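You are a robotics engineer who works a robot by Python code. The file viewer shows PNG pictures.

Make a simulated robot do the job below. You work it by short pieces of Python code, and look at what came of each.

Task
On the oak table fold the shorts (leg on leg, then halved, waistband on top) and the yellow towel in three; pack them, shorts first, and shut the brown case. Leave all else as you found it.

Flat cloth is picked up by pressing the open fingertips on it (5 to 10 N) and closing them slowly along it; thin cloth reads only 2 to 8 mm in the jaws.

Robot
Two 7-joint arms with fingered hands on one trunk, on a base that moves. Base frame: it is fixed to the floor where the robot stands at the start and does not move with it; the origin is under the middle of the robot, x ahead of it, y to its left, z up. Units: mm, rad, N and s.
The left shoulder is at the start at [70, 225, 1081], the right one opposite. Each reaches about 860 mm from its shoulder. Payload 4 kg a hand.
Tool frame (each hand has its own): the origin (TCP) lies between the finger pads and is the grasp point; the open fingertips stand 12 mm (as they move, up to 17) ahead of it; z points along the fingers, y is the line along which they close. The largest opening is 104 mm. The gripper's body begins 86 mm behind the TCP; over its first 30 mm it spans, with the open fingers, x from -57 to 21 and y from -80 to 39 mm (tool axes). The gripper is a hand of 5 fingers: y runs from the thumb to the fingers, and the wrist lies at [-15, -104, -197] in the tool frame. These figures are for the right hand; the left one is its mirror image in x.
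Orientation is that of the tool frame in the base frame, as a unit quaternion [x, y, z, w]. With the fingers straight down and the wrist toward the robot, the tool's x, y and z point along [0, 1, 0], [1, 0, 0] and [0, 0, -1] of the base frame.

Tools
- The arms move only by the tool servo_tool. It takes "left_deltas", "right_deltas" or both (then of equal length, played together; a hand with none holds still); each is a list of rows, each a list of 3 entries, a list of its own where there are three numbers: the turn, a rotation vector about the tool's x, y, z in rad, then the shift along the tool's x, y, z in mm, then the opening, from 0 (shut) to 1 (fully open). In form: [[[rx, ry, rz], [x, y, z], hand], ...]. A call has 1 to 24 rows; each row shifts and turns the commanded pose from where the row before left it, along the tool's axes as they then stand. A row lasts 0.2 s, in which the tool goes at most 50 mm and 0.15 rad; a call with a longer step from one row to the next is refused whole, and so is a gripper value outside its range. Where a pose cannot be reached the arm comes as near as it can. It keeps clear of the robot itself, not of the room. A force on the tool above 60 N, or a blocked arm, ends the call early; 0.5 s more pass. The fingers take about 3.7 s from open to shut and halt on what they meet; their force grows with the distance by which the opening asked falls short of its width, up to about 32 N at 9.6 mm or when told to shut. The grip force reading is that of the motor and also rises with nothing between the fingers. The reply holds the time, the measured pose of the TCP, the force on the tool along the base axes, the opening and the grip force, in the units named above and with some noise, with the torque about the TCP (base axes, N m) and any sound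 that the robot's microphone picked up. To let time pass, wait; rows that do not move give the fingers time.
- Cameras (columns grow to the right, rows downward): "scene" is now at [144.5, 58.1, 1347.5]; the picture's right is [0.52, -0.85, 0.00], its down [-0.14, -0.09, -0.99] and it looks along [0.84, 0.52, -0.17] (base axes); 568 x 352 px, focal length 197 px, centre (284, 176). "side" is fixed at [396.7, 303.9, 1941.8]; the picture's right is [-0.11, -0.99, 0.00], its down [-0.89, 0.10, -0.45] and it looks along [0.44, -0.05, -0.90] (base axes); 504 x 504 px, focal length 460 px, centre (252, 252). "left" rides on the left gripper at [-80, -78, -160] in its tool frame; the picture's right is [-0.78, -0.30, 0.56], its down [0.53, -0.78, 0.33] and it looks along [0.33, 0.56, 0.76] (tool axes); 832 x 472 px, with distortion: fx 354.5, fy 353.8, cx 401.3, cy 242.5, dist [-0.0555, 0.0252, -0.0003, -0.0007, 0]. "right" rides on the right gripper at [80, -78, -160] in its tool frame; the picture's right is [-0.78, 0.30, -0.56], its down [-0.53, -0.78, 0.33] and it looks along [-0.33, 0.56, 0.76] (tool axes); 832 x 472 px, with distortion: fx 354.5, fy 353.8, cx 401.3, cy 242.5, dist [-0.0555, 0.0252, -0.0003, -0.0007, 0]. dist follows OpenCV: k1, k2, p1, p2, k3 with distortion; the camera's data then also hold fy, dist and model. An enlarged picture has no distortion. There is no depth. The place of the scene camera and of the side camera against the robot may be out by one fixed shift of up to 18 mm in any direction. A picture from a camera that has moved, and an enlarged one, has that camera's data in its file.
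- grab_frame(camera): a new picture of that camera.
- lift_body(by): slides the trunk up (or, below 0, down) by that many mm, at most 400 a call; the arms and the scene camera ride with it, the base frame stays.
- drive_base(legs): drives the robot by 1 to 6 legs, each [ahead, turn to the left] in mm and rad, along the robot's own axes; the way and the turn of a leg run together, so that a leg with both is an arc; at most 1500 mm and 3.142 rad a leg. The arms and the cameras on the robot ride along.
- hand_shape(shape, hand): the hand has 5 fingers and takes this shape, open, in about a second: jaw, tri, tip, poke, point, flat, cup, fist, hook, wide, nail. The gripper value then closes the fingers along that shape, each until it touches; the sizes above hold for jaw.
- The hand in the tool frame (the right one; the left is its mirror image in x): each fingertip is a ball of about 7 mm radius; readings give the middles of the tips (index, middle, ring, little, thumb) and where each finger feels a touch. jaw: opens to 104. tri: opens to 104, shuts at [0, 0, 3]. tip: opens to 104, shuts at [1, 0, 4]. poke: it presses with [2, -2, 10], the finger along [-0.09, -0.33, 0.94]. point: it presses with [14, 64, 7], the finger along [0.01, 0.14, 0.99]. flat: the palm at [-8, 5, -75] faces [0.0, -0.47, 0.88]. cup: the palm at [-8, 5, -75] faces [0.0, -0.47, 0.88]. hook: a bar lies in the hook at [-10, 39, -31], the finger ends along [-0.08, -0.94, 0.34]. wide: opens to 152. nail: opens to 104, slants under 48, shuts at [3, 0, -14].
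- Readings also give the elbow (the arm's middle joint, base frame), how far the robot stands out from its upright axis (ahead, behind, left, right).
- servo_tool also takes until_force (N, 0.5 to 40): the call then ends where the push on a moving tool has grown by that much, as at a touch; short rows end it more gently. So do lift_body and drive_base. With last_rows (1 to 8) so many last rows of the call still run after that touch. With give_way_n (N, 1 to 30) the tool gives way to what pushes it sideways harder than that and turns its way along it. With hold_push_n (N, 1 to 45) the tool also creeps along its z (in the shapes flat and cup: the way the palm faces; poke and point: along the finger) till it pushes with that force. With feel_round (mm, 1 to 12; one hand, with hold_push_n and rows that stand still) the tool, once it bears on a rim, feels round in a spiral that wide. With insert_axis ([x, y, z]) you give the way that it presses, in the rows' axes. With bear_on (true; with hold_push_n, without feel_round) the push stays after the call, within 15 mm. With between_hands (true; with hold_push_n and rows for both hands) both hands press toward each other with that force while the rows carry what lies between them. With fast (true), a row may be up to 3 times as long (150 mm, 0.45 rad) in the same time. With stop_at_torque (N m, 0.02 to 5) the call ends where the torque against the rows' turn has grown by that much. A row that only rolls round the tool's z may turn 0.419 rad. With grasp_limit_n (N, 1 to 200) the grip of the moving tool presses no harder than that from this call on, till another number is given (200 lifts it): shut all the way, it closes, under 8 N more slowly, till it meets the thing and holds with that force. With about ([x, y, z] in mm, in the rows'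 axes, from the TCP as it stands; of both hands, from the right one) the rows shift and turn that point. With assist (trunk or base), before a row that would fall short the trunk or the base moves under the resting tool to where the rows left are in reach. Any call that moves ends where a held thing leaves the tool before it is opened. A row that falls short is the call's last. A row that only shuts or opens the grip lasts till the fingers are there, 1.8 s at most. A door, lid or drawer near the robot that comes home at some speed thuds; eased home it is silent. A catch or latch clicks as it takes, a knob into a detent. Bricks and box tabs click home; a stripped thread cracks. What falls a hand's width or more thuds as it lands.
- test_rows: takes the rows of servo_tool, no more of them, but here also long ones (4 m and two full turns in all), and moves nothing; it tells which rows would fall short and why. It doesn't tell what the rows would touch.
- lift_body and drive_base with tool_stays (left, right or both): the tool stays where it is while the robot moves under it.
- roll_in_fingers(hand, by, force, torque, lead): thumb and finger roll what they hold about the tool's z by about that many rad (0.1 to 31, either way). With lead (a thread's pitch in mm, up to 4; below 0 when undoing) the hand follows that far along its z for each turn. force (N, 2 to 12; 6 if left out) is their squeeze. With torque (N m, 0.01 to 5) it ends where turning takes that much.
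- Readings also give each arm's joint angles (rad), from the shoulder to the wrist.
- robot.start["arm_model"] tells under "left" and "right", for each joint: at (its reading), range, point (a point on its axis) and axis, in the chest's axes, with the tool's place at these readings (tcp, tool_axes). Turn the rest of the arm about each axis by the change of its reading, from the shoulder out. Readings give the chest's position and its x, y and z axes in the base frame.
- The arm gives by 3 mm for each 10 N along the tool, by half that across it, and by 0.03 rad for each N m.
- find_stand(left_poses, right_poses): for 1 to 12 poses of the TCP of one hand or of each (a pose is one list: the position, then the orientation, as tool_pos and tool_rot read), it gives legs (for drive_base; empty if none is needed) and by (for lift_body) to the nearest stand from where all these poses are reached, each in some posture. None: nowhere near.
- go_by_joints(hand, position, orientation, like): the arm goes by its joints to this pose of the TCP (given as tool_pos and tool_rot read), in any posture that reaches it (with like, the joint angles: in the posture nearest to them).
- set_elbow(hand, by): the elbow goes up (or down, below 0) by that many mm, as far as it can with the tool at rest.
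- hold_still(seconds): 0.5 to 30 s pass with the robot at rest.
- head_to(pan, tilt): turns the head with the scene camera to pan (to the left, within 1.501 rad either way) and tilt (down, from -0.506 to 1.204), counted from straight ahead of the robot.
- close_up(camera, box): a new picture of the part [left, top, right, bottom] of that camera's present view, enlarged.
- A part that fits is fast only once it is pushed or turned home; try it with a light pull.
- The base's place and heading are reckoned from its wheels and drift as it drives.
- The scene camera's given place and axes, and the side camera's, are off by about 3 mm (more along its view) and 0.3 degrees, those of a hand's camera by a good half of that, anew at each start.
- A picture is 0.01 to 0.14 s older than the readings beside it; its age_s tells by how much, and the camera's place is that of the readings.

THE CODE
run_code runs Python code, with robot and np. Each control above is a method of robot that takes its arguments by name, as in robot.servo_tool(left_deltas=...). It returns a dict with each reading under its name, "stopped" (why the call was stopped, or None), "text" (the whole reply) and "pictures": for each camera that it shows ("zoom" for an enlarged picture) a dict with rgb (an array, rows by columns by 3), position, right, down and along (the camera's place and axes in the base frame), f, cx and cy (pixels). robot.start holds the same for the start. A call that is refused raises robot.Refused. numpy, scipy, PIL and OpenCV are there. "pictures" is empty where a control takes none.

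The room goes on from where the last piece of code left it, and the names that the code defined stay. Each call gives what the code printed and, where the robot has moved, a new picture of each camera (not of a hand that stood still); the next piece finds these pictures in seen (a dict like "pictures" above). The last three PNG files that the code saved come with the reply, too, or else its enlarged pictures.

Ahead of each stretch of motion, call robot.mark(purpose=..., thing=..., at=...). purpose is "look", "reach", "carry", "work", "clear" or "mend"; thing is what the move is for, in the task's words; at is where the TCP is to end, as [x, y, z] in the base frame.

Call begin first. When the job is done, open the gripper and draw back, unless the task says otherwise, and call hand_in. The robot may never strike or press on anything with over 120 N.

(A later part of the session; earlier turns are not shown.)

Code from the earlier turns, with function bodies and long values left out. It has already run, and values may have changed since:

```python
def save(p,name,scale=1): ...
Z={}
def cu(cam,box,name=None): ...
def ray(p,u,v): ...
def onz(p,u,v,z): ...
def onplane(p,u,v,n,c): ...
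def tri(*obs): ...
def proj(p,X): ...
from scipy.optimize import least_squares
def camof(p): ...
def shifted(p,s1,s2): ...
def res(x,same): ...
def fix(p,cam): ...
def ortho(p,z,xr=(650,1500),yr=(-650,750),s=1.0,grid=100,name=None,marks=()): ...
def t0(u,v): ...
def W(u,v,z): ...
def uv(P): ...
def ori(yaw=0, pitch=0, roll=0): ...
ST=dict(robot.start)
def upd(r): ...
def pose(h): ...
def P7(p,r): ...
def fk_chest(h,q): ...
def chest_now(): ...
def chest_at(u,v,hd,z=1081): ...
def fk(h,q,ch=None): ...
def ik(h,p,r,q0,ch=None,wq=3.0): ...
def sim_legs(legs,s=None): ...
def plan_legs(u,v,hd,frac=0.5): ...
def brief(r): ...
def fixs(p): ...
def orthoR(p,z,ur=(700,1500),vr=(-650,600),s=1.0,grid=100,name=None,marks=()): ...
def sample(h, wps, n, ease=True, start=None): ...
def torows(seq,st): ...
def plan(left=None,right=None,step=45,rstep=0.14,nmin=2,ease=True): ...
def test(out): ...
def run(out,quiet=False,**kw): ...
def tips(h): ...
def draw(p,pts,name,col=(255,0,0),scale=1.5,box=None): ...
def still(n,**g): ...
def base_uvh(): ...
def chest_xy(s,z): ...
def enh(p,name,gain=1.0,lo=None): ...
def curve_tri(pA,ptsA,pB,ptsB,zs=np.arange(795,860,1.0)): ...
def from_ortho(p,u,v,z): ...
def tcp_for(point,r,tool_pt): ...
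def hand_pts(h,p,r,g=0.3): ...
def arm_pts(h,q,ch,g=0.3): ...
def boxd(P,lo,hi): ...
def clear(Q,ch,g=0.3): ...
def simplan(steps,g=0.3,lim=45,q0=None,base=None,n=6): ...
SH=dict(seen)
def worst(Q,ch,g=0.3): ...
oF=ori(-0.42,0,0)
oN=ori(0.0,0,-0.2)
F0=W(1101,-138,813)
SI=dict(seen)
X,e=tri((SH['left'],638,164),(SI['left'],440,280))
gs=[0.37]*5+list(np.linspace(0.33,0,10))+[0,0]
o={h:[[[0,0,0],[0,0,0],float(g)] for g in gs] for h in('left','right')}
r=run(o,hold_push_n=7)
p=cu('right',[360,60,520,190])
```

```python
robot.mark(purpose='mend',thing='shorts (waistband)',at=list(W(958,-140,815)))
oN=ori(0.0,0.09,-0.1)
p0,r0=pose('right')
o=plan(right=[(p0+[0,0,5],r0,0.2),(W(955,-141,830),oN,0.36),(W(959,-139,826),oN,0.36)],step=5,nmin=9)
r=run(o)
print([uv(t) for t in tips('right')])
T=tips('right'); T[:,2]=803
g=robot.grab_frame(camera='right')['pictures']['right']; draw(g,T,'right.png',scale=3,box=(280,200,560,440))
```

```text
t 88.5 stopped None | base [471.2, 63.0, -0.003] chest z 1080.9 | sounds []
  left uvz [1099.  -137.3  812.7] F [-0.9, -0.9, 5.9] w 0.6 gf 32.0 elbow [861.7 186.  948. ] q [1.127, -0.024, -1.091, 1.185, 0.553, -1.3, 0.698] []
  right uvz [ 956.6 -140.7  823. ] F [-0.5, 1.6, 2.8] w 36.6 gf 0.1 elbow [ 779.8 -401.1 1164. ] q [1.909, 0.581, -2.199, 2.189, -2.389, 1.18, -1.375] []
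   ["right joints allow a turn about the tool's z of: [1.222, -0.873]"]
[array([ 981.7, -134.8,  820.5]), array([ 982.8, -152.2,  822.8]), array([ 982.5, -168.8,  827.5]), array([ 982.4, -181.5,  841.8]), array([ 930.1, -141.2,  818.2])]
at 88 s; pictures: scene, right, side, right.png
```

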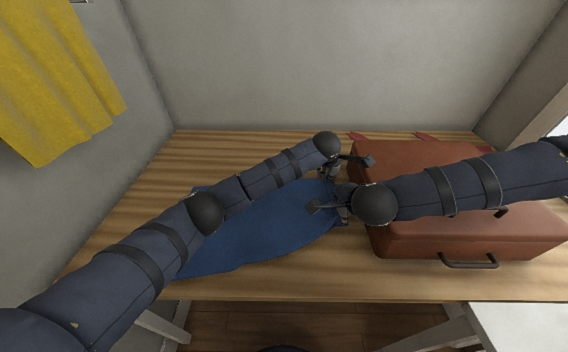

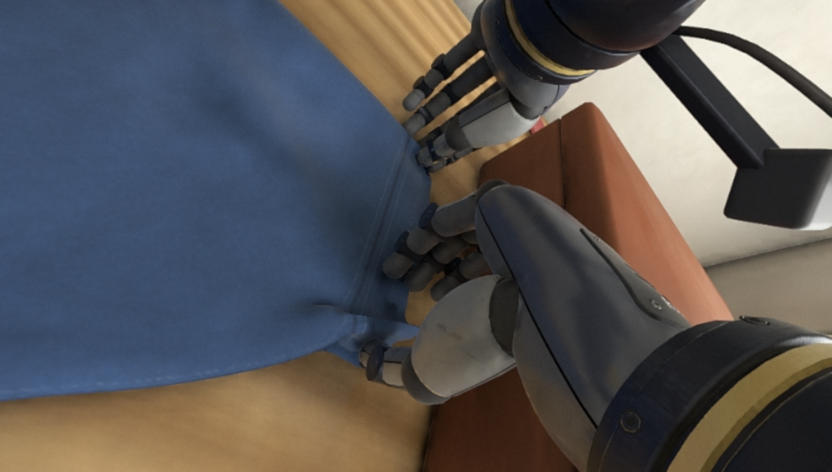

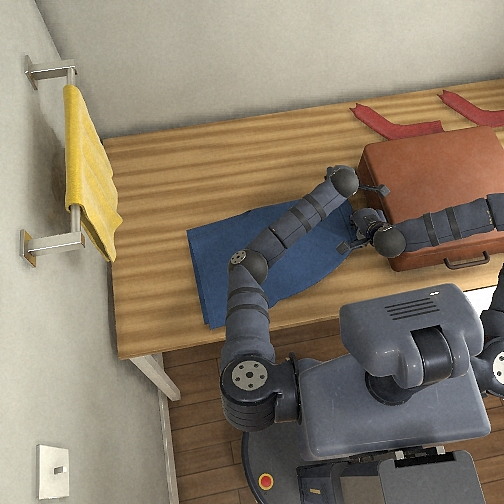

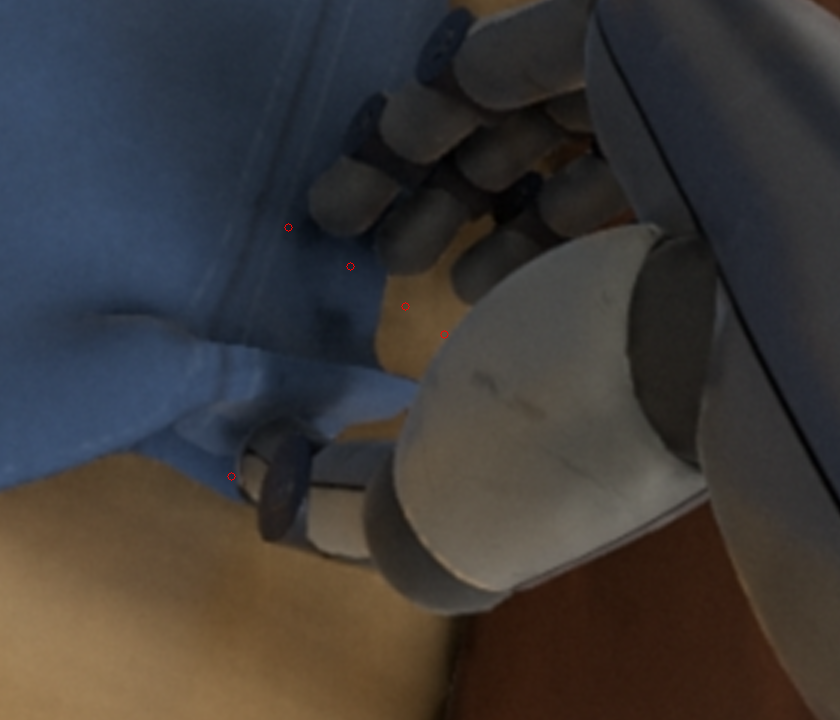

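```python
r=run(plan(right=[(W(961,-140,815),oN,0.36)],step=5),quiet=True)
gs=[0.36]*5+list(np.linspace(0.33,0,10))+[0,0]
o={'right':[[[0,0,0],[0,0,0],float(g)] for g in gs]}
r=run(o,hold_push_n=8)
print(ST['right_fingertips'])
p=cu('right',[290,220,490,380]); enh(p,'c2.png')
```

```text
t 94.4 stopped None | base [471.1, 63.0, -0.003] chest z 1080.9 | sounds []
  left uvz [1098.5 -137.3  812.7] F [-0.1, -0.3, 5.9] w 0.6 gf 31.9 elbow [861.7 186.  948. ] q [1.127, -0.024, -1.091, 1.183, 0.552, -1.3, 0.698] []
  right uvz [ 962.5 -139.6  815.6] F [0.1, -1.3, 9.4] w 6.6 gf 31.9 elbow [ 784.  -398.4 1157. ] q [1.88, 0.572, -2.203, 2.169, -2.433, 1.182, -1.356] []
   ["right joints allow a turn about the tool's z of: [1.222, -0.873]"]
[[8.8, 14.1, 4.0], [-11.1, 11.0, 2.1], [-28.0, 5.1, 1.1], [-41.5, 6.2, -11.8], [-1.2, 3.0, -2.2]]
at 94 s; pictures: scene, right, side, c2.png
```

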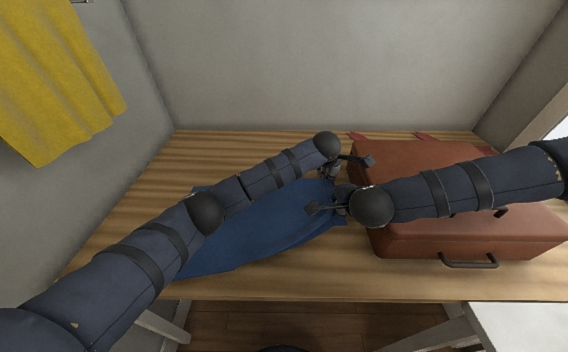

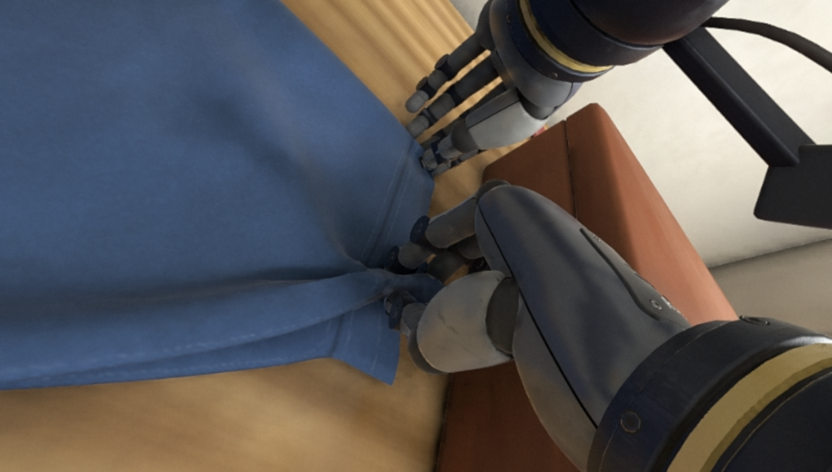

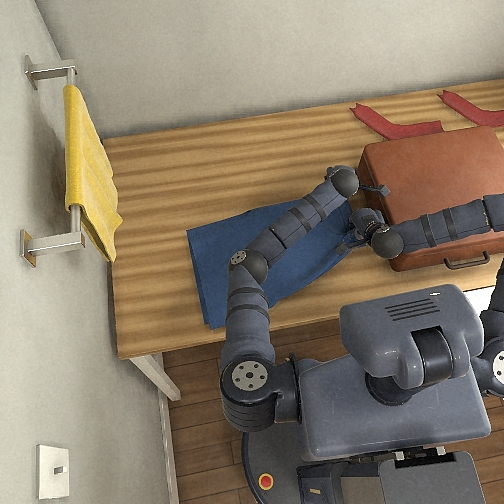

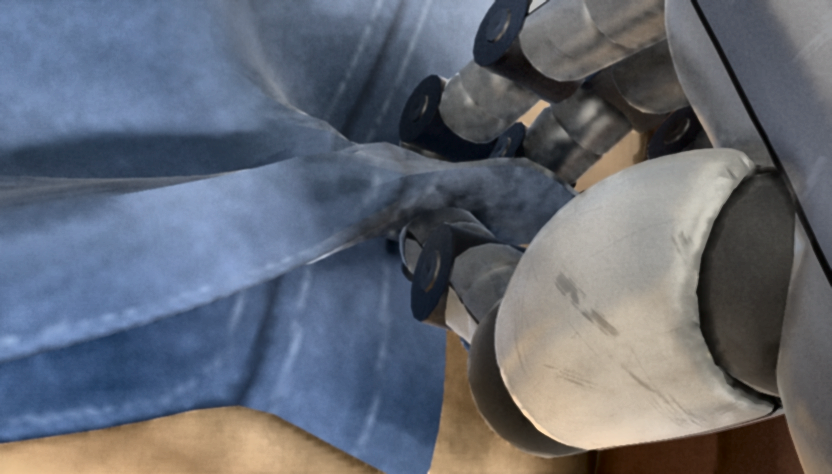

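```python
SJ=dict(seen)
print([uv(onz(SJ['right'],u,v,802)) for u,v in((393,384),(332,357),(400,335))], 'before',[uv(onz(SH['right'],u,v,802)) for u,v in((254,368),)])
print([uv(t) for t in tips('right')],[uv(t) for t in tips('left')])
orthoR(SJ['right'],803,(860,1140),(-200,40),name='o1.png',s=3,grid=20)
```

```text
[array([ 930.9, -162.6,  802. ]), array([ 928. , -122.5,  802. ]), array([ 958.5, -158.8,  802. ])] before [array([ 928.6, -163.2,  802. ])]
[array([ 976.9, -131.2,  812.2]), array([ 973.5, -150.8,  815.7]), array([ 967.5, -167.6,  817.7]), array([ 967.2, -179.8,  831.9]), array([ 965.2, -140.6,  818.2])] [array([1101.8, -146.7,  808.8]), array([1110.3, -131. ,  808.6]), array([1111.8, -112.1,  811.7]), array([1120. ,  -99.8,  825. ]), array([1098.7, -136.4,  813.1])]
at 94 s; pictures: o1.png
```

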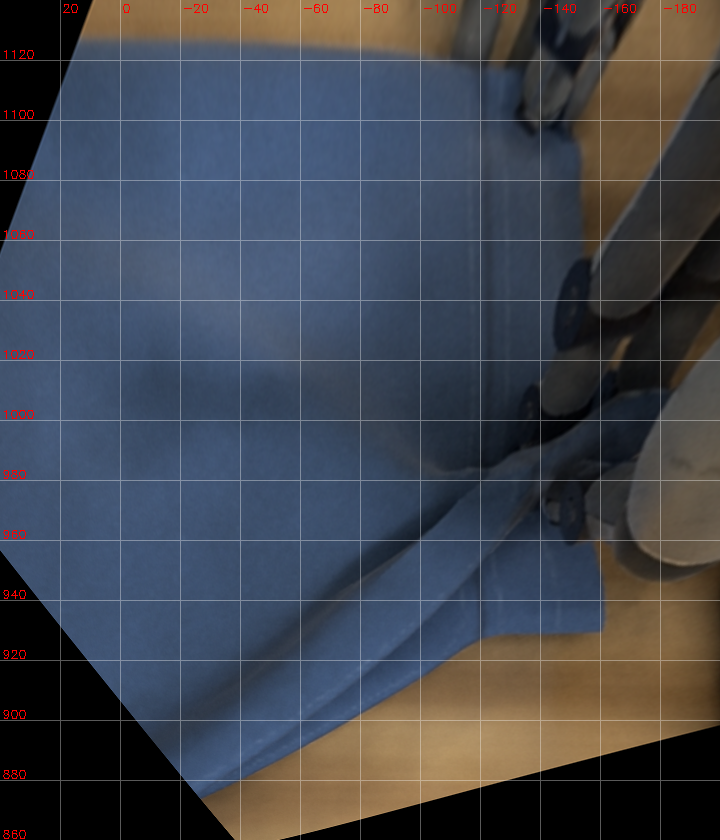

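```python
def pinch_pose(h,g,anchor,yaw,dh,fixed='index',roll=0.0,zt=809.2):
    # pose with thumb centre at height zt, index dh higher, and the anchor digit (or middle) fixed in plan
    s=1 if h=='right' else -1; sp=15.5+104*g
    th=np.array([0,-sp/2,2.8]); ix=np.array([6*s,sp/2,4.1])
    f=least_squares(lambda x:[(ori(yaw,x[0],roll).apply(ix-th))[2]-dh],[0.1]); r=ori(yaw,f.x[0],roll)
    pt={'index':ix,'thumb':th,'mid':(ix+th)/2}[fixed]
    p=np.array(anchor,float)-r.apply(pt); p[2]=zt-r.apply(th)[2]
    return p,r
anc=W(985,-137,0)
pS,rS=pinch_pose('right',0.33,anc,0.0,3.3,roll=-0.06)
print(uv(pS),[ (g,uv(pinch_pose('right',g,anc,0,3.3,roll=-0.06)[0])) for g in(0.2,0.1,0.0)])
robot.mark(purpose='mend',thing='shorts (waistband)',at=list(pS))
p0,r0=pose('right')
wr=[(p0+[0,0,5],r0,0.2),(pS+[0,0,12],rS,0.33),(pS+[0,0,2],rS,0.33)]
simplan([('servo',{'right':wr}),('servo',{'right':[pinch_pose('right',0,anc,0,3.3,roll=-0.06)]})],n=3)
r=run(plan(right=wr,step=5,nmin=10))
print(ST['right_fingertips'],[uv(t) for t in tips('right')])
r=run(still(6,right=0.33),hold_push_n=9)
print(ST['right_fingertips'],[uv(t) for t in tips('right')])
p=cu('right',[290,220,490,400]); enh(p,'c2.png')
```

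```text
[ 959.8 -142.7  814.5] [(0.2, array([ 966.4, -142.7,  814.4])), (0.1, array([ 971.4, -142.7,  814.4])), (0.0, array([ 976.2, -142.7,  814.3]))]
servo base [ 474.8   21.4 1080.9] -0.091 near: {'l:case': 31, 'r:case': 6, 'l:table': 27, 'r:table': 28, 'arms': 21}
    left tcp [1101. -137.  812.] elb [863. 186. 948.] wr [1012.  -80. 1009.] err 0 q [ 1.13 -0.02 -1.09  1.18  0.55 -1.3   0.7 ]
    right tcp [ 960. -143.  816.] elb [ 776. -410. 1155.] wr [ 836. -146. 1003.] err 0.0 q [ 1.88  0.62 -2.2   2.19 -2.46  1.15 -1.35]
servo base [ 474.8   21.4 1080.9] -0.091 near: {'l:case': 31, 'r:case': 6, 'l:table': 27, 'r:table': 17, 'arms': 30}
    left tcp [1101. -137.  812.] elb [863. 186. 948.] wr [1012.  -80. 1009.] err 0 q [ 1.13 -0.02 -1.09  1.18  0.55 -1.3   0.7 ]
    right tcp [ 976. -143.  814.] elb [ 782. -410. 1129.] wr [ 815. -146.  969.] err 0.0 q [ 1.79  0.61 -2.23  2.23 -2.8   1.29 -1.19]
t 96.9 stopped None | base [471.1, 63.0, -0.003] chest z 1081.0 | sounds []
  left uvz [1098.7 -137.   812.7] F [0.1, -0.9, 5.6] w 0.6 gf 32.2 elbow [861.7 186.  948. ] q [1.127, -0.024, -1.093, 1.183, 0.552, -1.299, 0.698] []
  right uvz [ 959.3 -142.6  815.9] F [-0.9, 1.4, 9.4] w 33.4 gf 0.1 elbow [ 777.2 -407.9 1154. ] q [1.878, 0.606, -2.199, 2.183, -2.442, 1.161, -1.353] []
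   ["right joints allow a turn about the tool's z of: [1.222, -0.873]"]
[[5.7, 23.8, 3.9], [-10.6, 24.3, 3.1], [-27.5, 24.7, 0.1], [-41.6, 26.2, -11.9], [-0.3, -25.0, 3.4]] [array([ 983.4, -137.3,  813.9]), array([ 983.6, -153.5,  815.8]), array([ 983.5, -170.2,  820. ]), array([ 983.7, -183.4,  833. ]), array([ 934.7, -142.9,  810.2])]
t 98.6 stopped None | base [471.1, 63.0, -0.003] chest z 1080.9 | sounds []
  left uvz [1098.8 -137.1  812.6] F [0.3, -1.0, 5.7] w 0.6 gf 31.7 elbow [861.7 186.  948. ] q [1.127, -0.024, -1.091, 1.183, 0.552, -1.299, 0.698] []
  right uvz [ 959.4 -142.4  816.1] F [-2.3, 1.9, 10.2] w 32.5 gf 0.1 elbow [ 777.2 -407.9 1155. ] q [1.878, 0.606, -2.197, 2.183, -2.44, 1.162, -1.353] []
   ["right joints allow a turn about the tool's z of: [1.222, -0.873]"]
[[5.7, 24.1, 5.0], [-10.6, 24.3, 3.1], [-27.5, 24.7, 0.1], [-41.6, 26.2, -11.9], [-0.3, -25.0, 3.4]] [array([ 983.9, -137.2,  813. ]), array([ 983.7, -153.3,  816. ]), array([ 983.6, -170. ,  820.2]), array([ 983.8, -183.2,  833.2]), array([ 934.8, -142.7,  810.4])]
at 99 s; pictures: scene, right, side, c2.png
```

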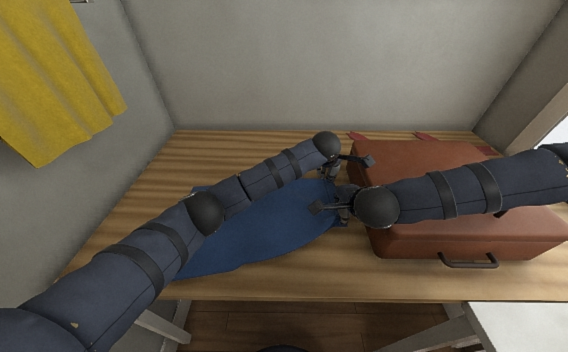

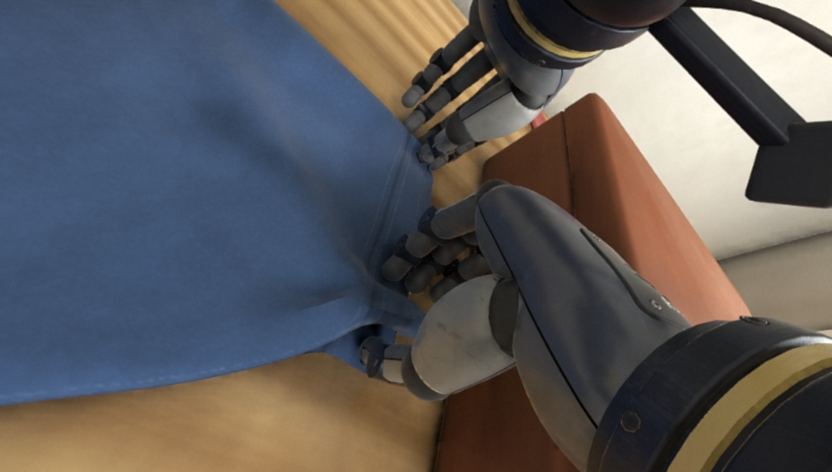

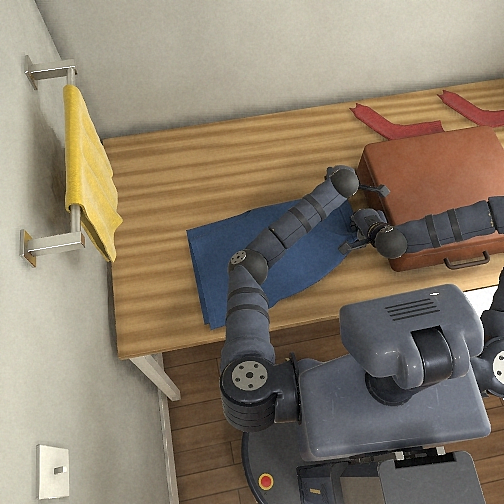

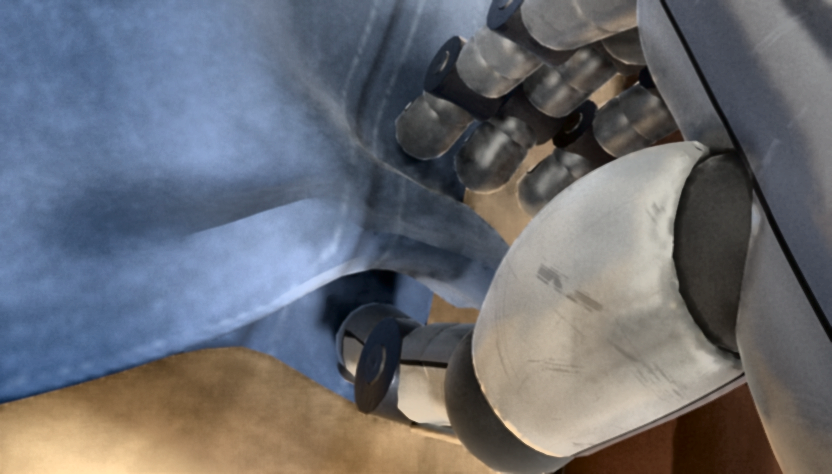

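```python
def pinch_rows(h,gs,anchor,yaw,dh,fixed,roll=0.0,sink=0.0):
    P=[pinch_pose(h,g,anchor,yaw,dh,fixed,roll) for g in gs]
    seq=[(p-[0,0,sink*(i+1)/(len(gs)-1)],r,g) for i,((p,r),g) in enumerate(zip(P[1:],gs[1:]))]
    return torows(seq,P[0])
robot.mark(purpose='work',thing='shorts (waistband)',at=list(W(970,-143,815)))
gs=list(np.linspace(0.33,0.12,7))
rows=pinch_rows('right',gs,anc,0.0,3.3,'index',-0.06,sink=0.5)
r=run({'right':rows},hold_push_n=9)
print(ST['right_fingertips'],[uv(t) for t in tips('right')])
p=cu('right',[290,220,490,400]); enh(p,'c2.png')
```

```text
t 100.3 stopped None | base [471.1, 63.0, -0.003] chest z 1081.0 | sounds []
  left uvz [1098.7 -137.   812.7] F [0.5, -1.5, 5.0] w 0.6 gf 32.0 elbow [861.7 186.  948. ] q [1.127, -0.024, -1.093, 1.183, 0.552, -1.299, 0.698] []
  right uvz [ 969.9 -142.   814.8] F [-2.3, 1.1, 8.8] w 11.4 gf 5.8 elbow [ 779.2 -408.1 1145. ] q [1.845, 0.607, -2.204, 2.187, -2.566, 1.189, -1.297] []
   ["right joints allow a turn about the tool's z of: [1.222, -0.873]"]
[[5.8, 11.8, 4.0], [-11.0, 11.7, 2.9], [-27.4, 7.8, -0.6], [-42.9, 10.9, -11.9], [1.7, -2.9, -0.7]] [array([ 982.3, -136.5,  812.6]), array([ 981.8, -153.2,  814.7]), array([ 977.1, -169.3,  818.4]), array([ 978. , -184.1,  831. ]), array([ 966.9, -140.2,  814.9])]
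at 100 s; pictures: scene, right, side, c2.png
```

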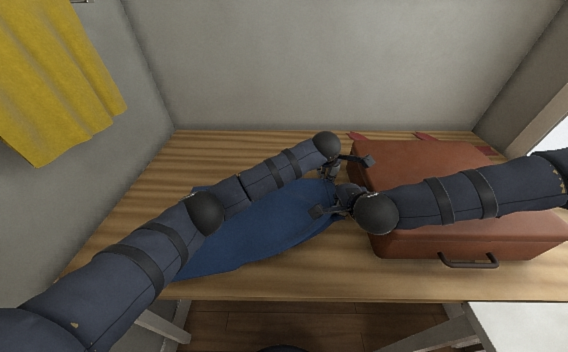

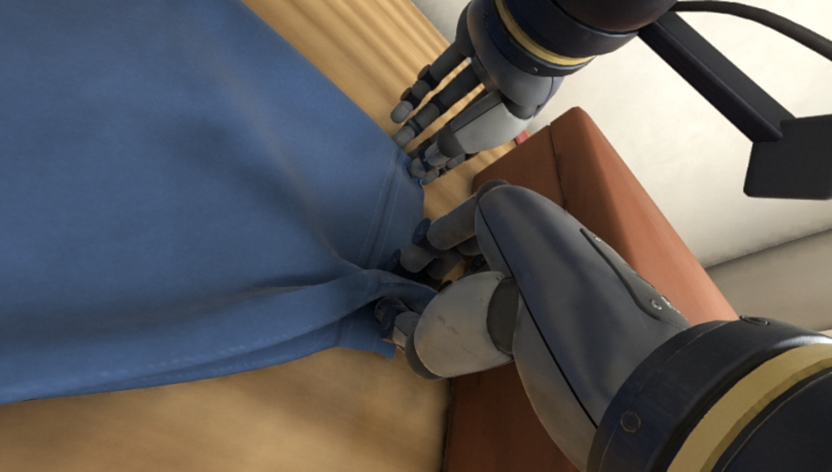

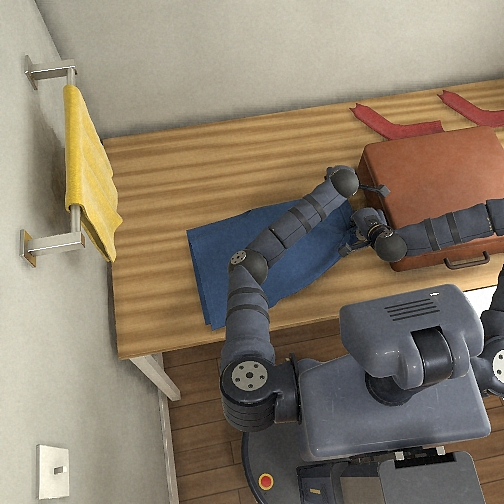

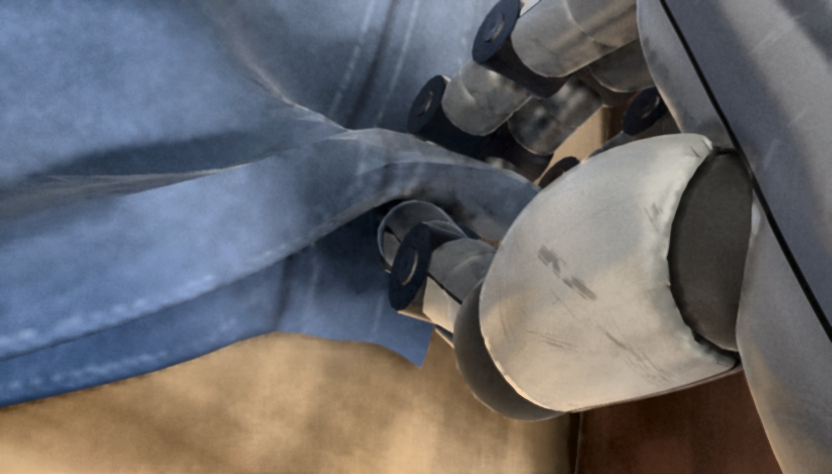

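```python
SK=dict(seen)
print([uv(onz(SK['right'],u,v,802)) for u,v in((393,358),(338,346),(375,349))])
p=cu('scene',[300,165,394,235]); enh(p,'c1.png')
p=cu('right',[340,260,450,370]); enh(p,'c2.png')
p=cu('left',[400,230,832,472]); enh(p,'c3.png')
```

```text
[array([ 951. , -158.1,  802. ]), array([ 941.9, -124.2,  802. ]), array([ 950.4, -145.5,  802. ])]
at 101 s; pictures: c1.png, c2.png, c3.png
```

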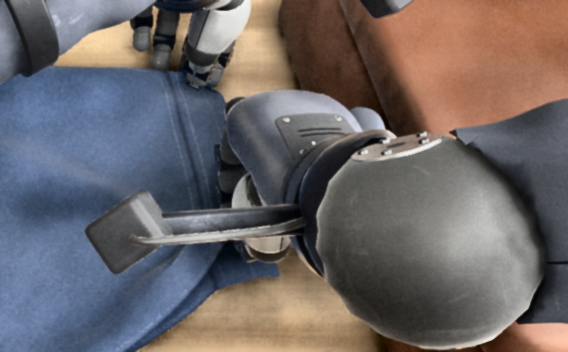

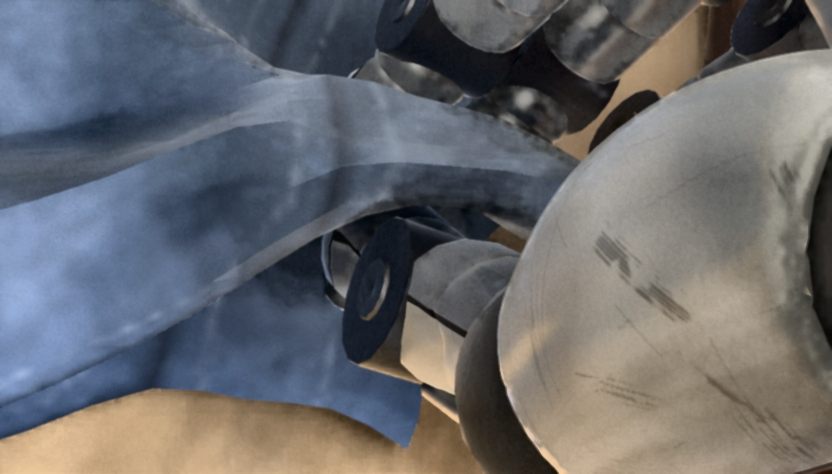

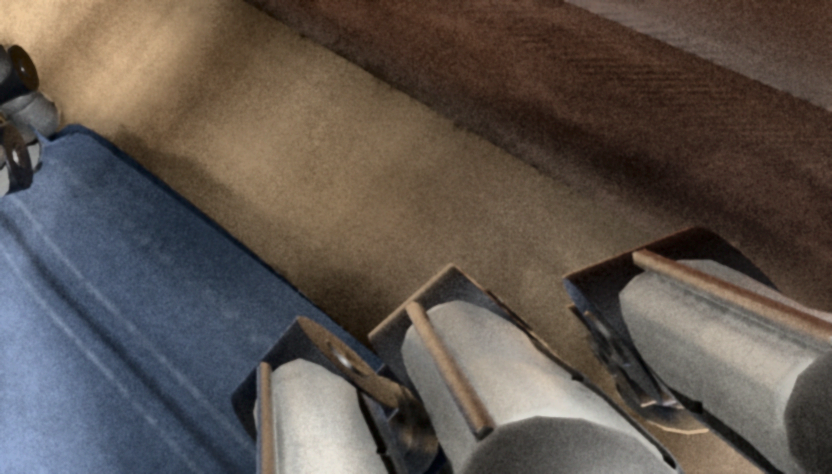

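```python
r=run({'right':[[[0,0,0],[0,0,0],g] for g in (0.08,0.04,0,0,0)]},hold_push_n=9)
print(ST['right_fingertips'])
robot.mark(purpose='work',thing='shorts (waistband)',at=list(W(1103,-20,955)))
pl,rl=pose('left'); pr,rr=pose('right')
wl=[(W(1100,-130,835),rl,0),(W(1102,-100,875),ori(-0.42,0.02),0)]; wr=[(W(966,-135,838),rr,0),(W(960,-104,878),ori(0.05,0.18,-0.05),0)]
r=run(plan(left=wl,right=wr,step=12))
p=cu('scene',[250,120,400,240]); enh(p,'c1.png')
```

```text
t 102.3 stopped None | base [471.1, 63.0, -0.003] chest z 1080.9 | sounds []
  left uvz [1098.7 -137.   812.6] F [0.6, -1.6, 5.2] w 0.6 gf 31.6 elbow [861.7 186.  948. ] q [1.127, -0.024, -1.091, 1.183, 0.552, -1.299, 0.698] []
  right uvz [ 969.9 -142.3  815.3] F [-0.6, 2.3, 9.9] w 2.6 gf 31.9 elbow [ 779.1 -409.1 1145. ] q [1.845, 0.609, -2.204, 2.189, -2.569, 1.19, -1.297] []
   ["right joints allow a turn about the tool's z of: [1.222, -0.873]"]
[[6.6, 9.2, 3.8], [-12.7, 8.4, 1.8], [-27.2, 4.3, 0.0], [-42.2, 5.5, -12.4], [-0.3, -0.8, 0.3]]
t 104.6 stopped None | base [471.1, 63.0, -0.003] chest z 1080.9 | sounds []
  left uvz [1102.1  -99.7  872. ] F [-3.2, -1.6, -1.6] w 0.6 gf 32.1 elbow [872.4 216.2 966. ] q [1.183, 0.068, -1.019, 1.333, 0.611, -1.429, 0.674] []
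  right uvz [ 962.9 -105.2  873.8] F [4.0, 1.9, -0.1] w 0.0 gf 32.0 elbow [ 778.5 -392.9 1181. ] q [1.96, 0.559, -2.096, 2.231, -2.379, 1.22, -1.361] []
   ["left joints allow a turn about the tool's z of: [1.396, -1.222]", "right joints allow a turn about the tool's z of: [1.396, -0.873]"]
at 105 s; pictures: scene, right, left, side, c1.png
```

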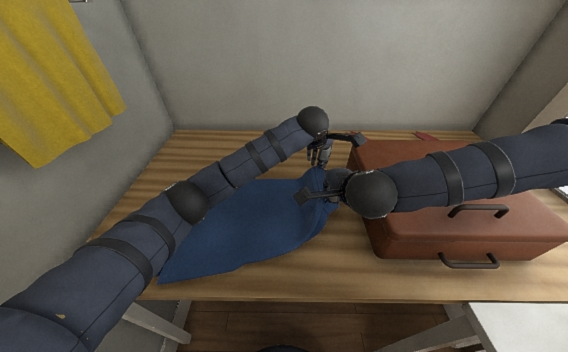

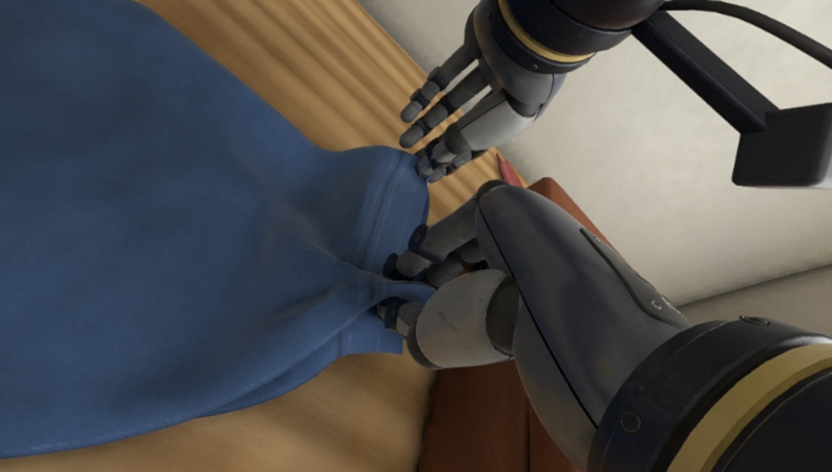

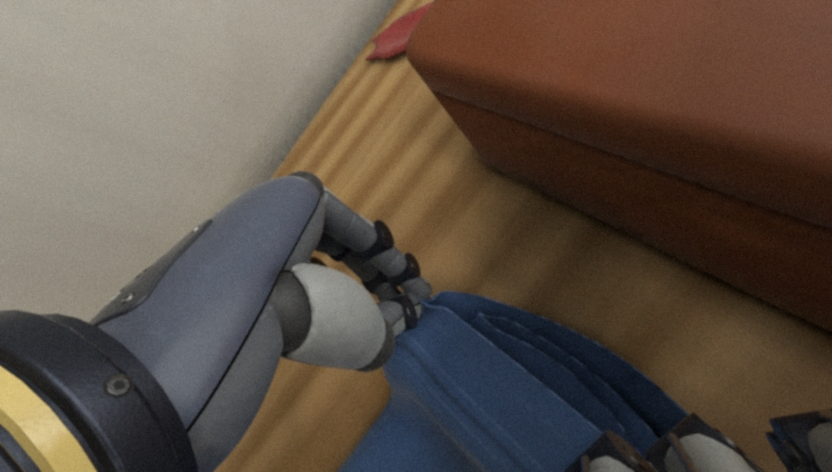

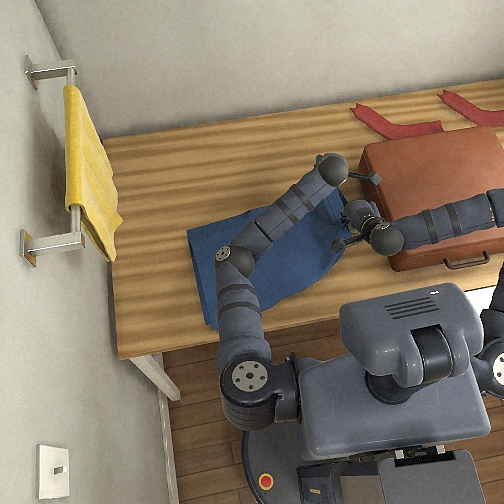

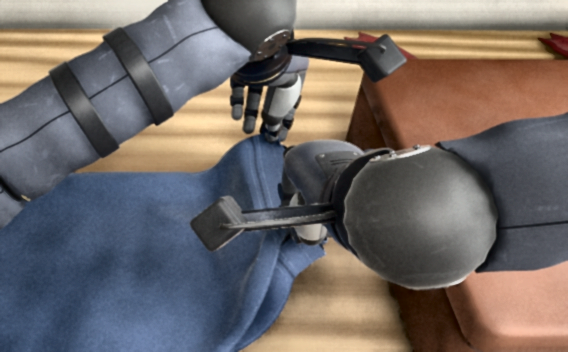

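```python
midL=(W(1103,-15,965),ori(-0.4,0.05),0); midR=(W(960,-15,965),ori(0.12,0.18,0.0),0)
eL=(W(1087,284,838),ori(-0.2,0,0),0); eR=(W(949,281,838),ori(0.4,0.27,0.25),0)
simplan([('servo',{'left':[midL],'right':[midR]}),('drive',[0,0.3],''),('servo',{'left':[eL],'right':[eR]})],n=4)
```

```text
servo base [ 474.8   21.4 1080.9] -0.091 near: {'arms': 32}
    left tcp [1103.  -15.  965.] elb [882. 280. 997.] wr [1004.   43. 1157.] err 0.0 q [ 1.27  0.26 -0.89  1.54  0.74 -1.59  0.62]
    right tcp [960. -15. 965.] elb [ 787. -341. 1231.] wr [ 825.  -46. 1140.] err 0.0 q [ 2.09  0.39 -1.88  2.12 -2.07  1.22 -1.45]
drive base [ 474.8   21.4 1080.9] 0.209 near: {'arms': 32}
    left tcp [1086.  172.  965.] elb [787. 389. 997.] wr [ 974.  199. 1157.] err 0 q [ 1.27  0.26 -0.89  1.54  0.74 -1.59  0.62]
    right tcp [949. 130. 965.] elb [ 880. -233. 1231.] wr [ 829.   60. 1140.] err 0 q [ 2.09  0.39 -1.88  2.12 -2.07  1.22 -1.45]
servo base [ 474.8   21.4 1080.9] 0.209 near: {'l:towel': 26, 'r:table': 42, 'arms': 35}
    left tcp [1087.  284.  838.] elb [723. 451. 940.] wr [ 988.  319. 1035.] err 0.0 q [ 1.03  0.5  -0.86  1.49  0.84 -1.3   0.31]
    right tcp [949. 281. 838.] elb [ 911. -113. 1110.] wr [835. 164. 991.] err 0.0 q [ 1.68  0.05 -1.96  1.77 -2.58  1.1  -1.1 ]
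at 105 s; pictures: none, as the robot has not moved
```

```python
robot.mark(purpose='work',thing='shorts (waistband)',at=list(eL[0]))
o=plan(left=[midL],right=[midR],step=20); t=test(o)
r=run(o)
r=brief(robot.drive_base(legs=[[0,0.3]]))
o=plan(left=[(W(1087,235,900),ori(-0.3,0.02),0),eL],right=[(W(949,215,905),ori(0.27,0.23,0.13),0),eR],step=18); t=test(o)
if 'every row is in reach' in t['text'] and not r['stopped']: r=run(o)
```

```text
TEST 9 rows: every row is in reach
left fingertips at the last pose, as now bent (base frame): [[1106.0, 74.0, 962.0], [1112.0, 89.0, 963.0], [1111.0, 108.0, 964.0], [1117.0, 122.0, 977.0], [1101.0, 83.0, 965.0]]
right fingertips at the last pose, as now bent (base frame): [[966.0, 79.0, 963.0], [967.0, 59.0, 964.0], [964.0, 43.0, 965.0], [966.0, 27.0, 978.0], [956.0, 69.0, 966.0]]
t 106.9 stopped None | base [471.1, 63.0, -0.003] chest z 1080.4 | sounds []
  left uvz [1102.4  -15.5  964.7] F [-6.6, -2.0, -0.6] w 0.6 gf 32.3 elbow [881.1 280.7 999. ] q [1.276, 0.262, -0.897, 1.543, 0.752, -1.587, 0.628] []
  right uvz [960.6 -15.3 965.8] F [5.9, 0.7, 0.3] w 0.0 gf 32.0 elbow [ 785.1 -340.3 1233. ] q [2.101, 0.387, -1.888, 2.119, -2.065, 1.213, -1.454] []
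   ["left joints allow a turn about the tool's z of: [1.745, -1.92]", "right joints allow a turn about the tool's z of: [1.571, -0.873]"]
t 108.4 stopped None | base [469.9, 60.7, 0.305] chest z 1080.4 | sounds []
  left uvz [1084.   176.5  964.5] F [-5.4, -2.8, 0.1] w 0.5 gf 31.7 elbow [783.5 392.7 998. ] q [1.274, 0.264, -0.897, 1.545, 0.752, -1.587, 0.628] []
  right uvz [948.5 133.5 965.9] F [4.0, 4.6, 2.1] w 0.0 gf 31.8 elbow [ 880.3 -229.2 1233. ] q [2.1, 0.389, -1.887, 2.119, -2.061, 1.213, -1.454] []
TEST 13 rows: every row is in reach
left fingertips at the last pose, as now bent (base frame): [[1064.0, 371.0, 834.0], [1067.0, 388.0, 835.0], [1063.0, 406.0, 837.0], [1066.0, 421.0, 850.0], [1058.0, 380.0, 838.0]]
right fingertips at the last pose, as now bent (base frame): [[927.0, 377.0, 837.0], [934.0, 359.0, 834.0], [936.0, 343.0, 831.0], [944.0, 326.0, 840.0], [921.0, 364.0, 838.0]]
t 111.5 stopped None | base [469.9, 60.7, 0.305] chest z 1080.4 | sounds []
  left uvz [1086.8  283.9  837.7] F [-0.4, -2.3, 2.6] w 0.6 gf 32.3 elbow [722.3 449.3 938. ] q [1.033, 0.482, -0.855, 1.482, 0.836, -1.302, 0.305] []
  right uvz [949.6 281.3 838.3] F [0.9, 0.8, 2.4] w 0.0 gf 31.7 elbow [ 910.2 -106.4 1121. ] q [1.717, 0.037, -1.991, 1.777, -2.564, 1.091, -1.07] []
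   ["left joints allow a turn about the tool's z of: [1.396, -2.269]", "right joints allow a turn about the tool's z of: [1.571, -2.269]"]
at 111 s; pictures: scene, right, left, side
```

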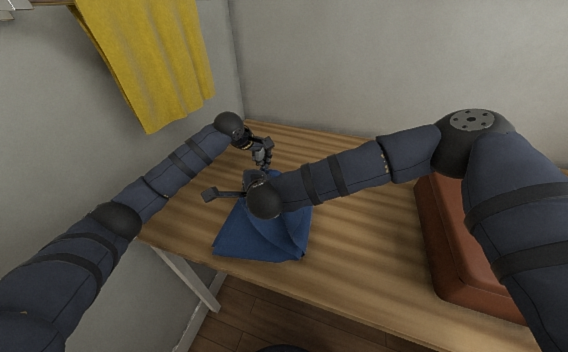

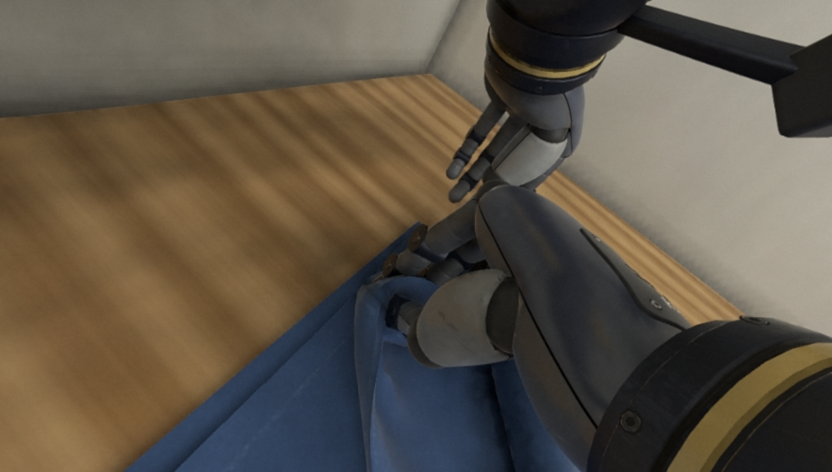

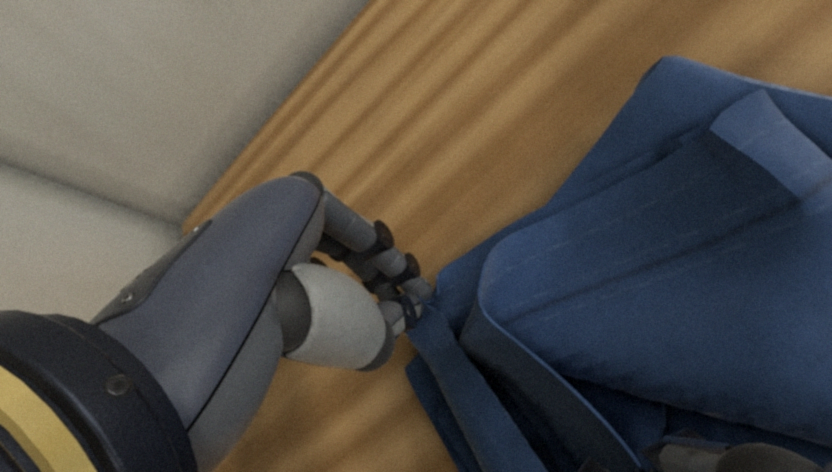

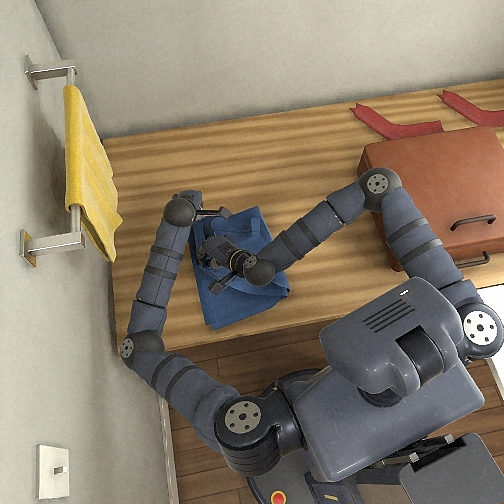

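```python
SL=dict(seen)
p=cu('side',[170,190,310,330],'c1'); orthoR(fix(p,'side'),812,(760,1160),(20,380),name='o1.png',s=2.4,grid=50)
p=cu('scene',[195,155,335,275]); enh(p,'c2.png')
enh(SL['left'],'c3.png')
```

```text
at 112 s; pictures: o1.png, c2.png, c3.png
```

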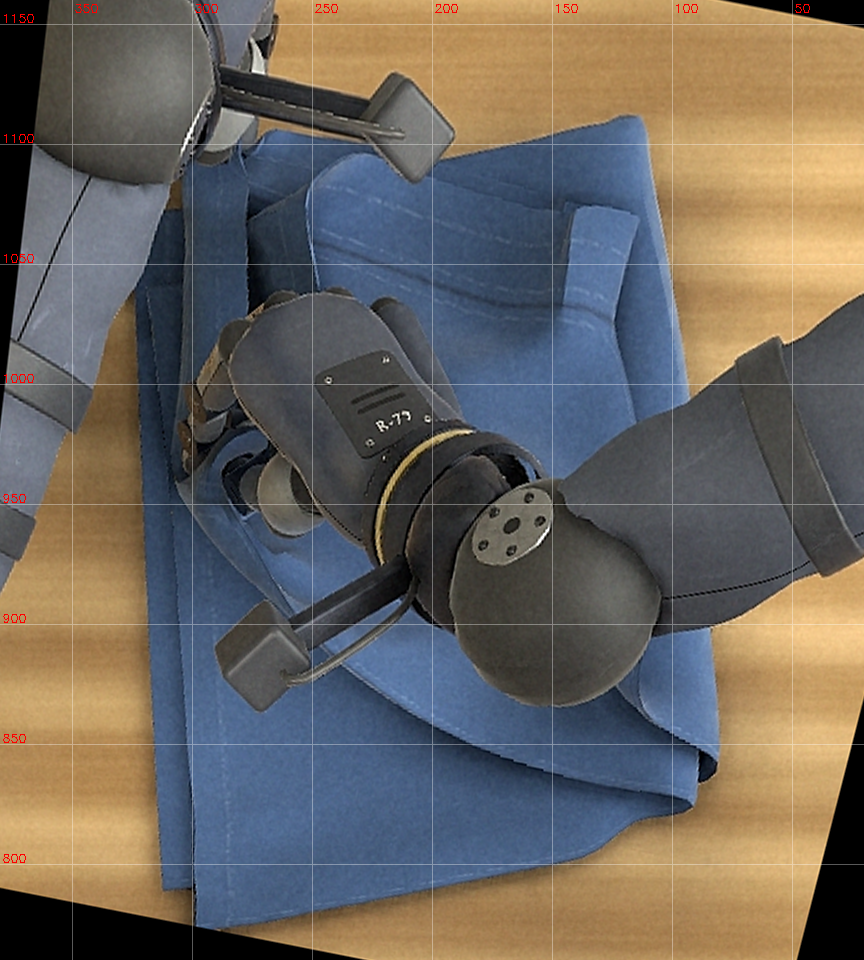

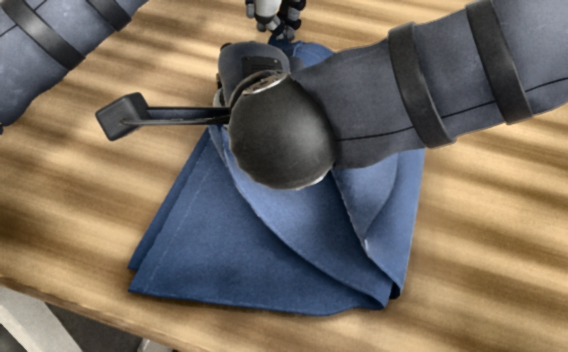

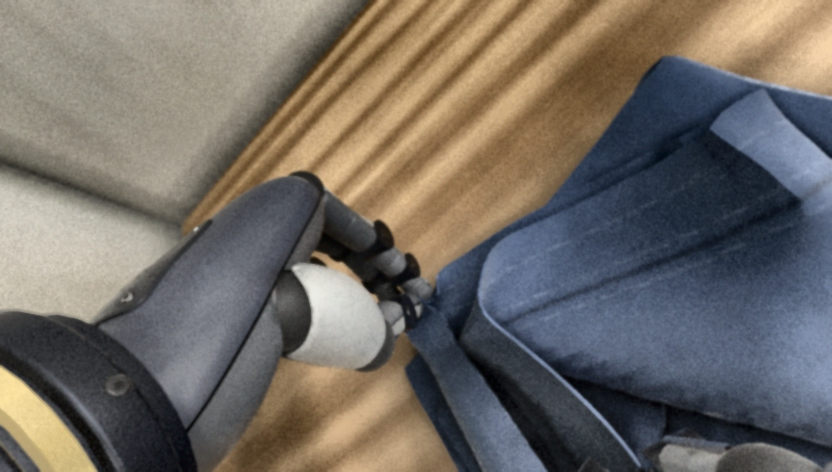

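```python
upL=(W(1093,95,998),ori(-0.3,0.03),0); upR=(W(957,88,998),ori(0.25,0.2,0.1),0)
eL=(W(1088,252,834),ori(-0.2,0,0),0); eR=(W(952,256,834),ori(0.36,0.25,0.2),0)
simplan([('servo',{'left':[upL],'right':[upR]}),('servo',{'left':[eL],'right':[eR]})],n=4)
robot.mark(purpose='mend',thing='shorts (crease too far)',at=list(eL[0]))
o=plan(left=[(W(1090,205,925),ori(-0.25,0.02),0),upL],right=[(W(953,200,925),ori(0.32,0.23,0.17),0),upR],step=25); t=test(o)
if 'every row is in reach' in t['text']: r=run(o)
p=cu('scene',[195,120,395,275]); enh(p,'c2.png')
```

```text
servo base [ 473.4   19.2 1080.4] 0.217 near: {'l:towel': 42, 'arms': 33}
    left tcp [1093.   95.  998.] elb [ 810.  333. 1029.] wr [ 992.  142. 1192.] err 0.0 q [ 1.38  0.08 -0.9   1.36  0.83 -1.56  0.48]
    right tcp [957.  88. 998.] elb [ 864. -281. 1239.] wr [ 829.   20. 1168.] err 0.0 q [ 2.16  0.54 -1.87  2.2  -2.02  1.27 -1.36]
servo base [ 473.4   19.2 1080.4] 0.217 near: {'r:table': 40, 'arms': 32}
    left tcp [1088.  252.  834.] elb [731. 433. 936.] wr [ 989.  287. 1031.] err 0.0 q [ 1.04  0.43 -0.89  1.48  0.79 -1.31  0.36]
    right tcp [952. 256. 834.] elb [ 911. -117. 1123.] wr [832. 153. 993.] err 0.0 q [ 1.73  0.06 -2.    1.82 -2.53  1.15 -1.08]
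TEST 13 rows: every row is in reach
left fingertips at the last pose, as now bent (base frame): [[1086.0, 182.0, 994.0], [1090.0, 199.0, 995.0], [1088.0, 218.0, 997.0], [1093.0, 232.0, 1010.0], [1080.0, 192.0, 998.0]]
right fingertips at the last pose, as now bent (base frame): [[954.0, 183.0, 994.0], [957.0, 163.0, 994.0], [957.0, 147.0, 994.0], [962.0, 131.0, 1005.0], [947.0, 171.0, 997.0]]
t 114.6 stopped None | base [469.9, 60.7, 0.305] chest z 1080.5 | sounds []
  left uvz [1092.7   94.8  997.8] F [-1.1, 0.8, -0.1] w 0.6 gf 31.8 elbow [ 810.6  335.1 1031. ] q [1.382, 0.075, -0.908, 1.36, 0.84, -1.56, 0.487] []
  right uvz [957.   87.4 996.9] F [1.3, 3.0, 1.1] w 0.0 gf 32.6 elbow [ 861.6 -281.8 1242. ] q [2.178, 0.545, -1.885, 2.213, -2.032, 1.248, -1.349] []
   ["left joints allow a turn about the tool's z of: [1.396, -1.571]", "right joints allow a turn about the tool's z of: [1.571, -1.047]"]
at 115 s; pictures: scene, right, left, side, c2.png
```

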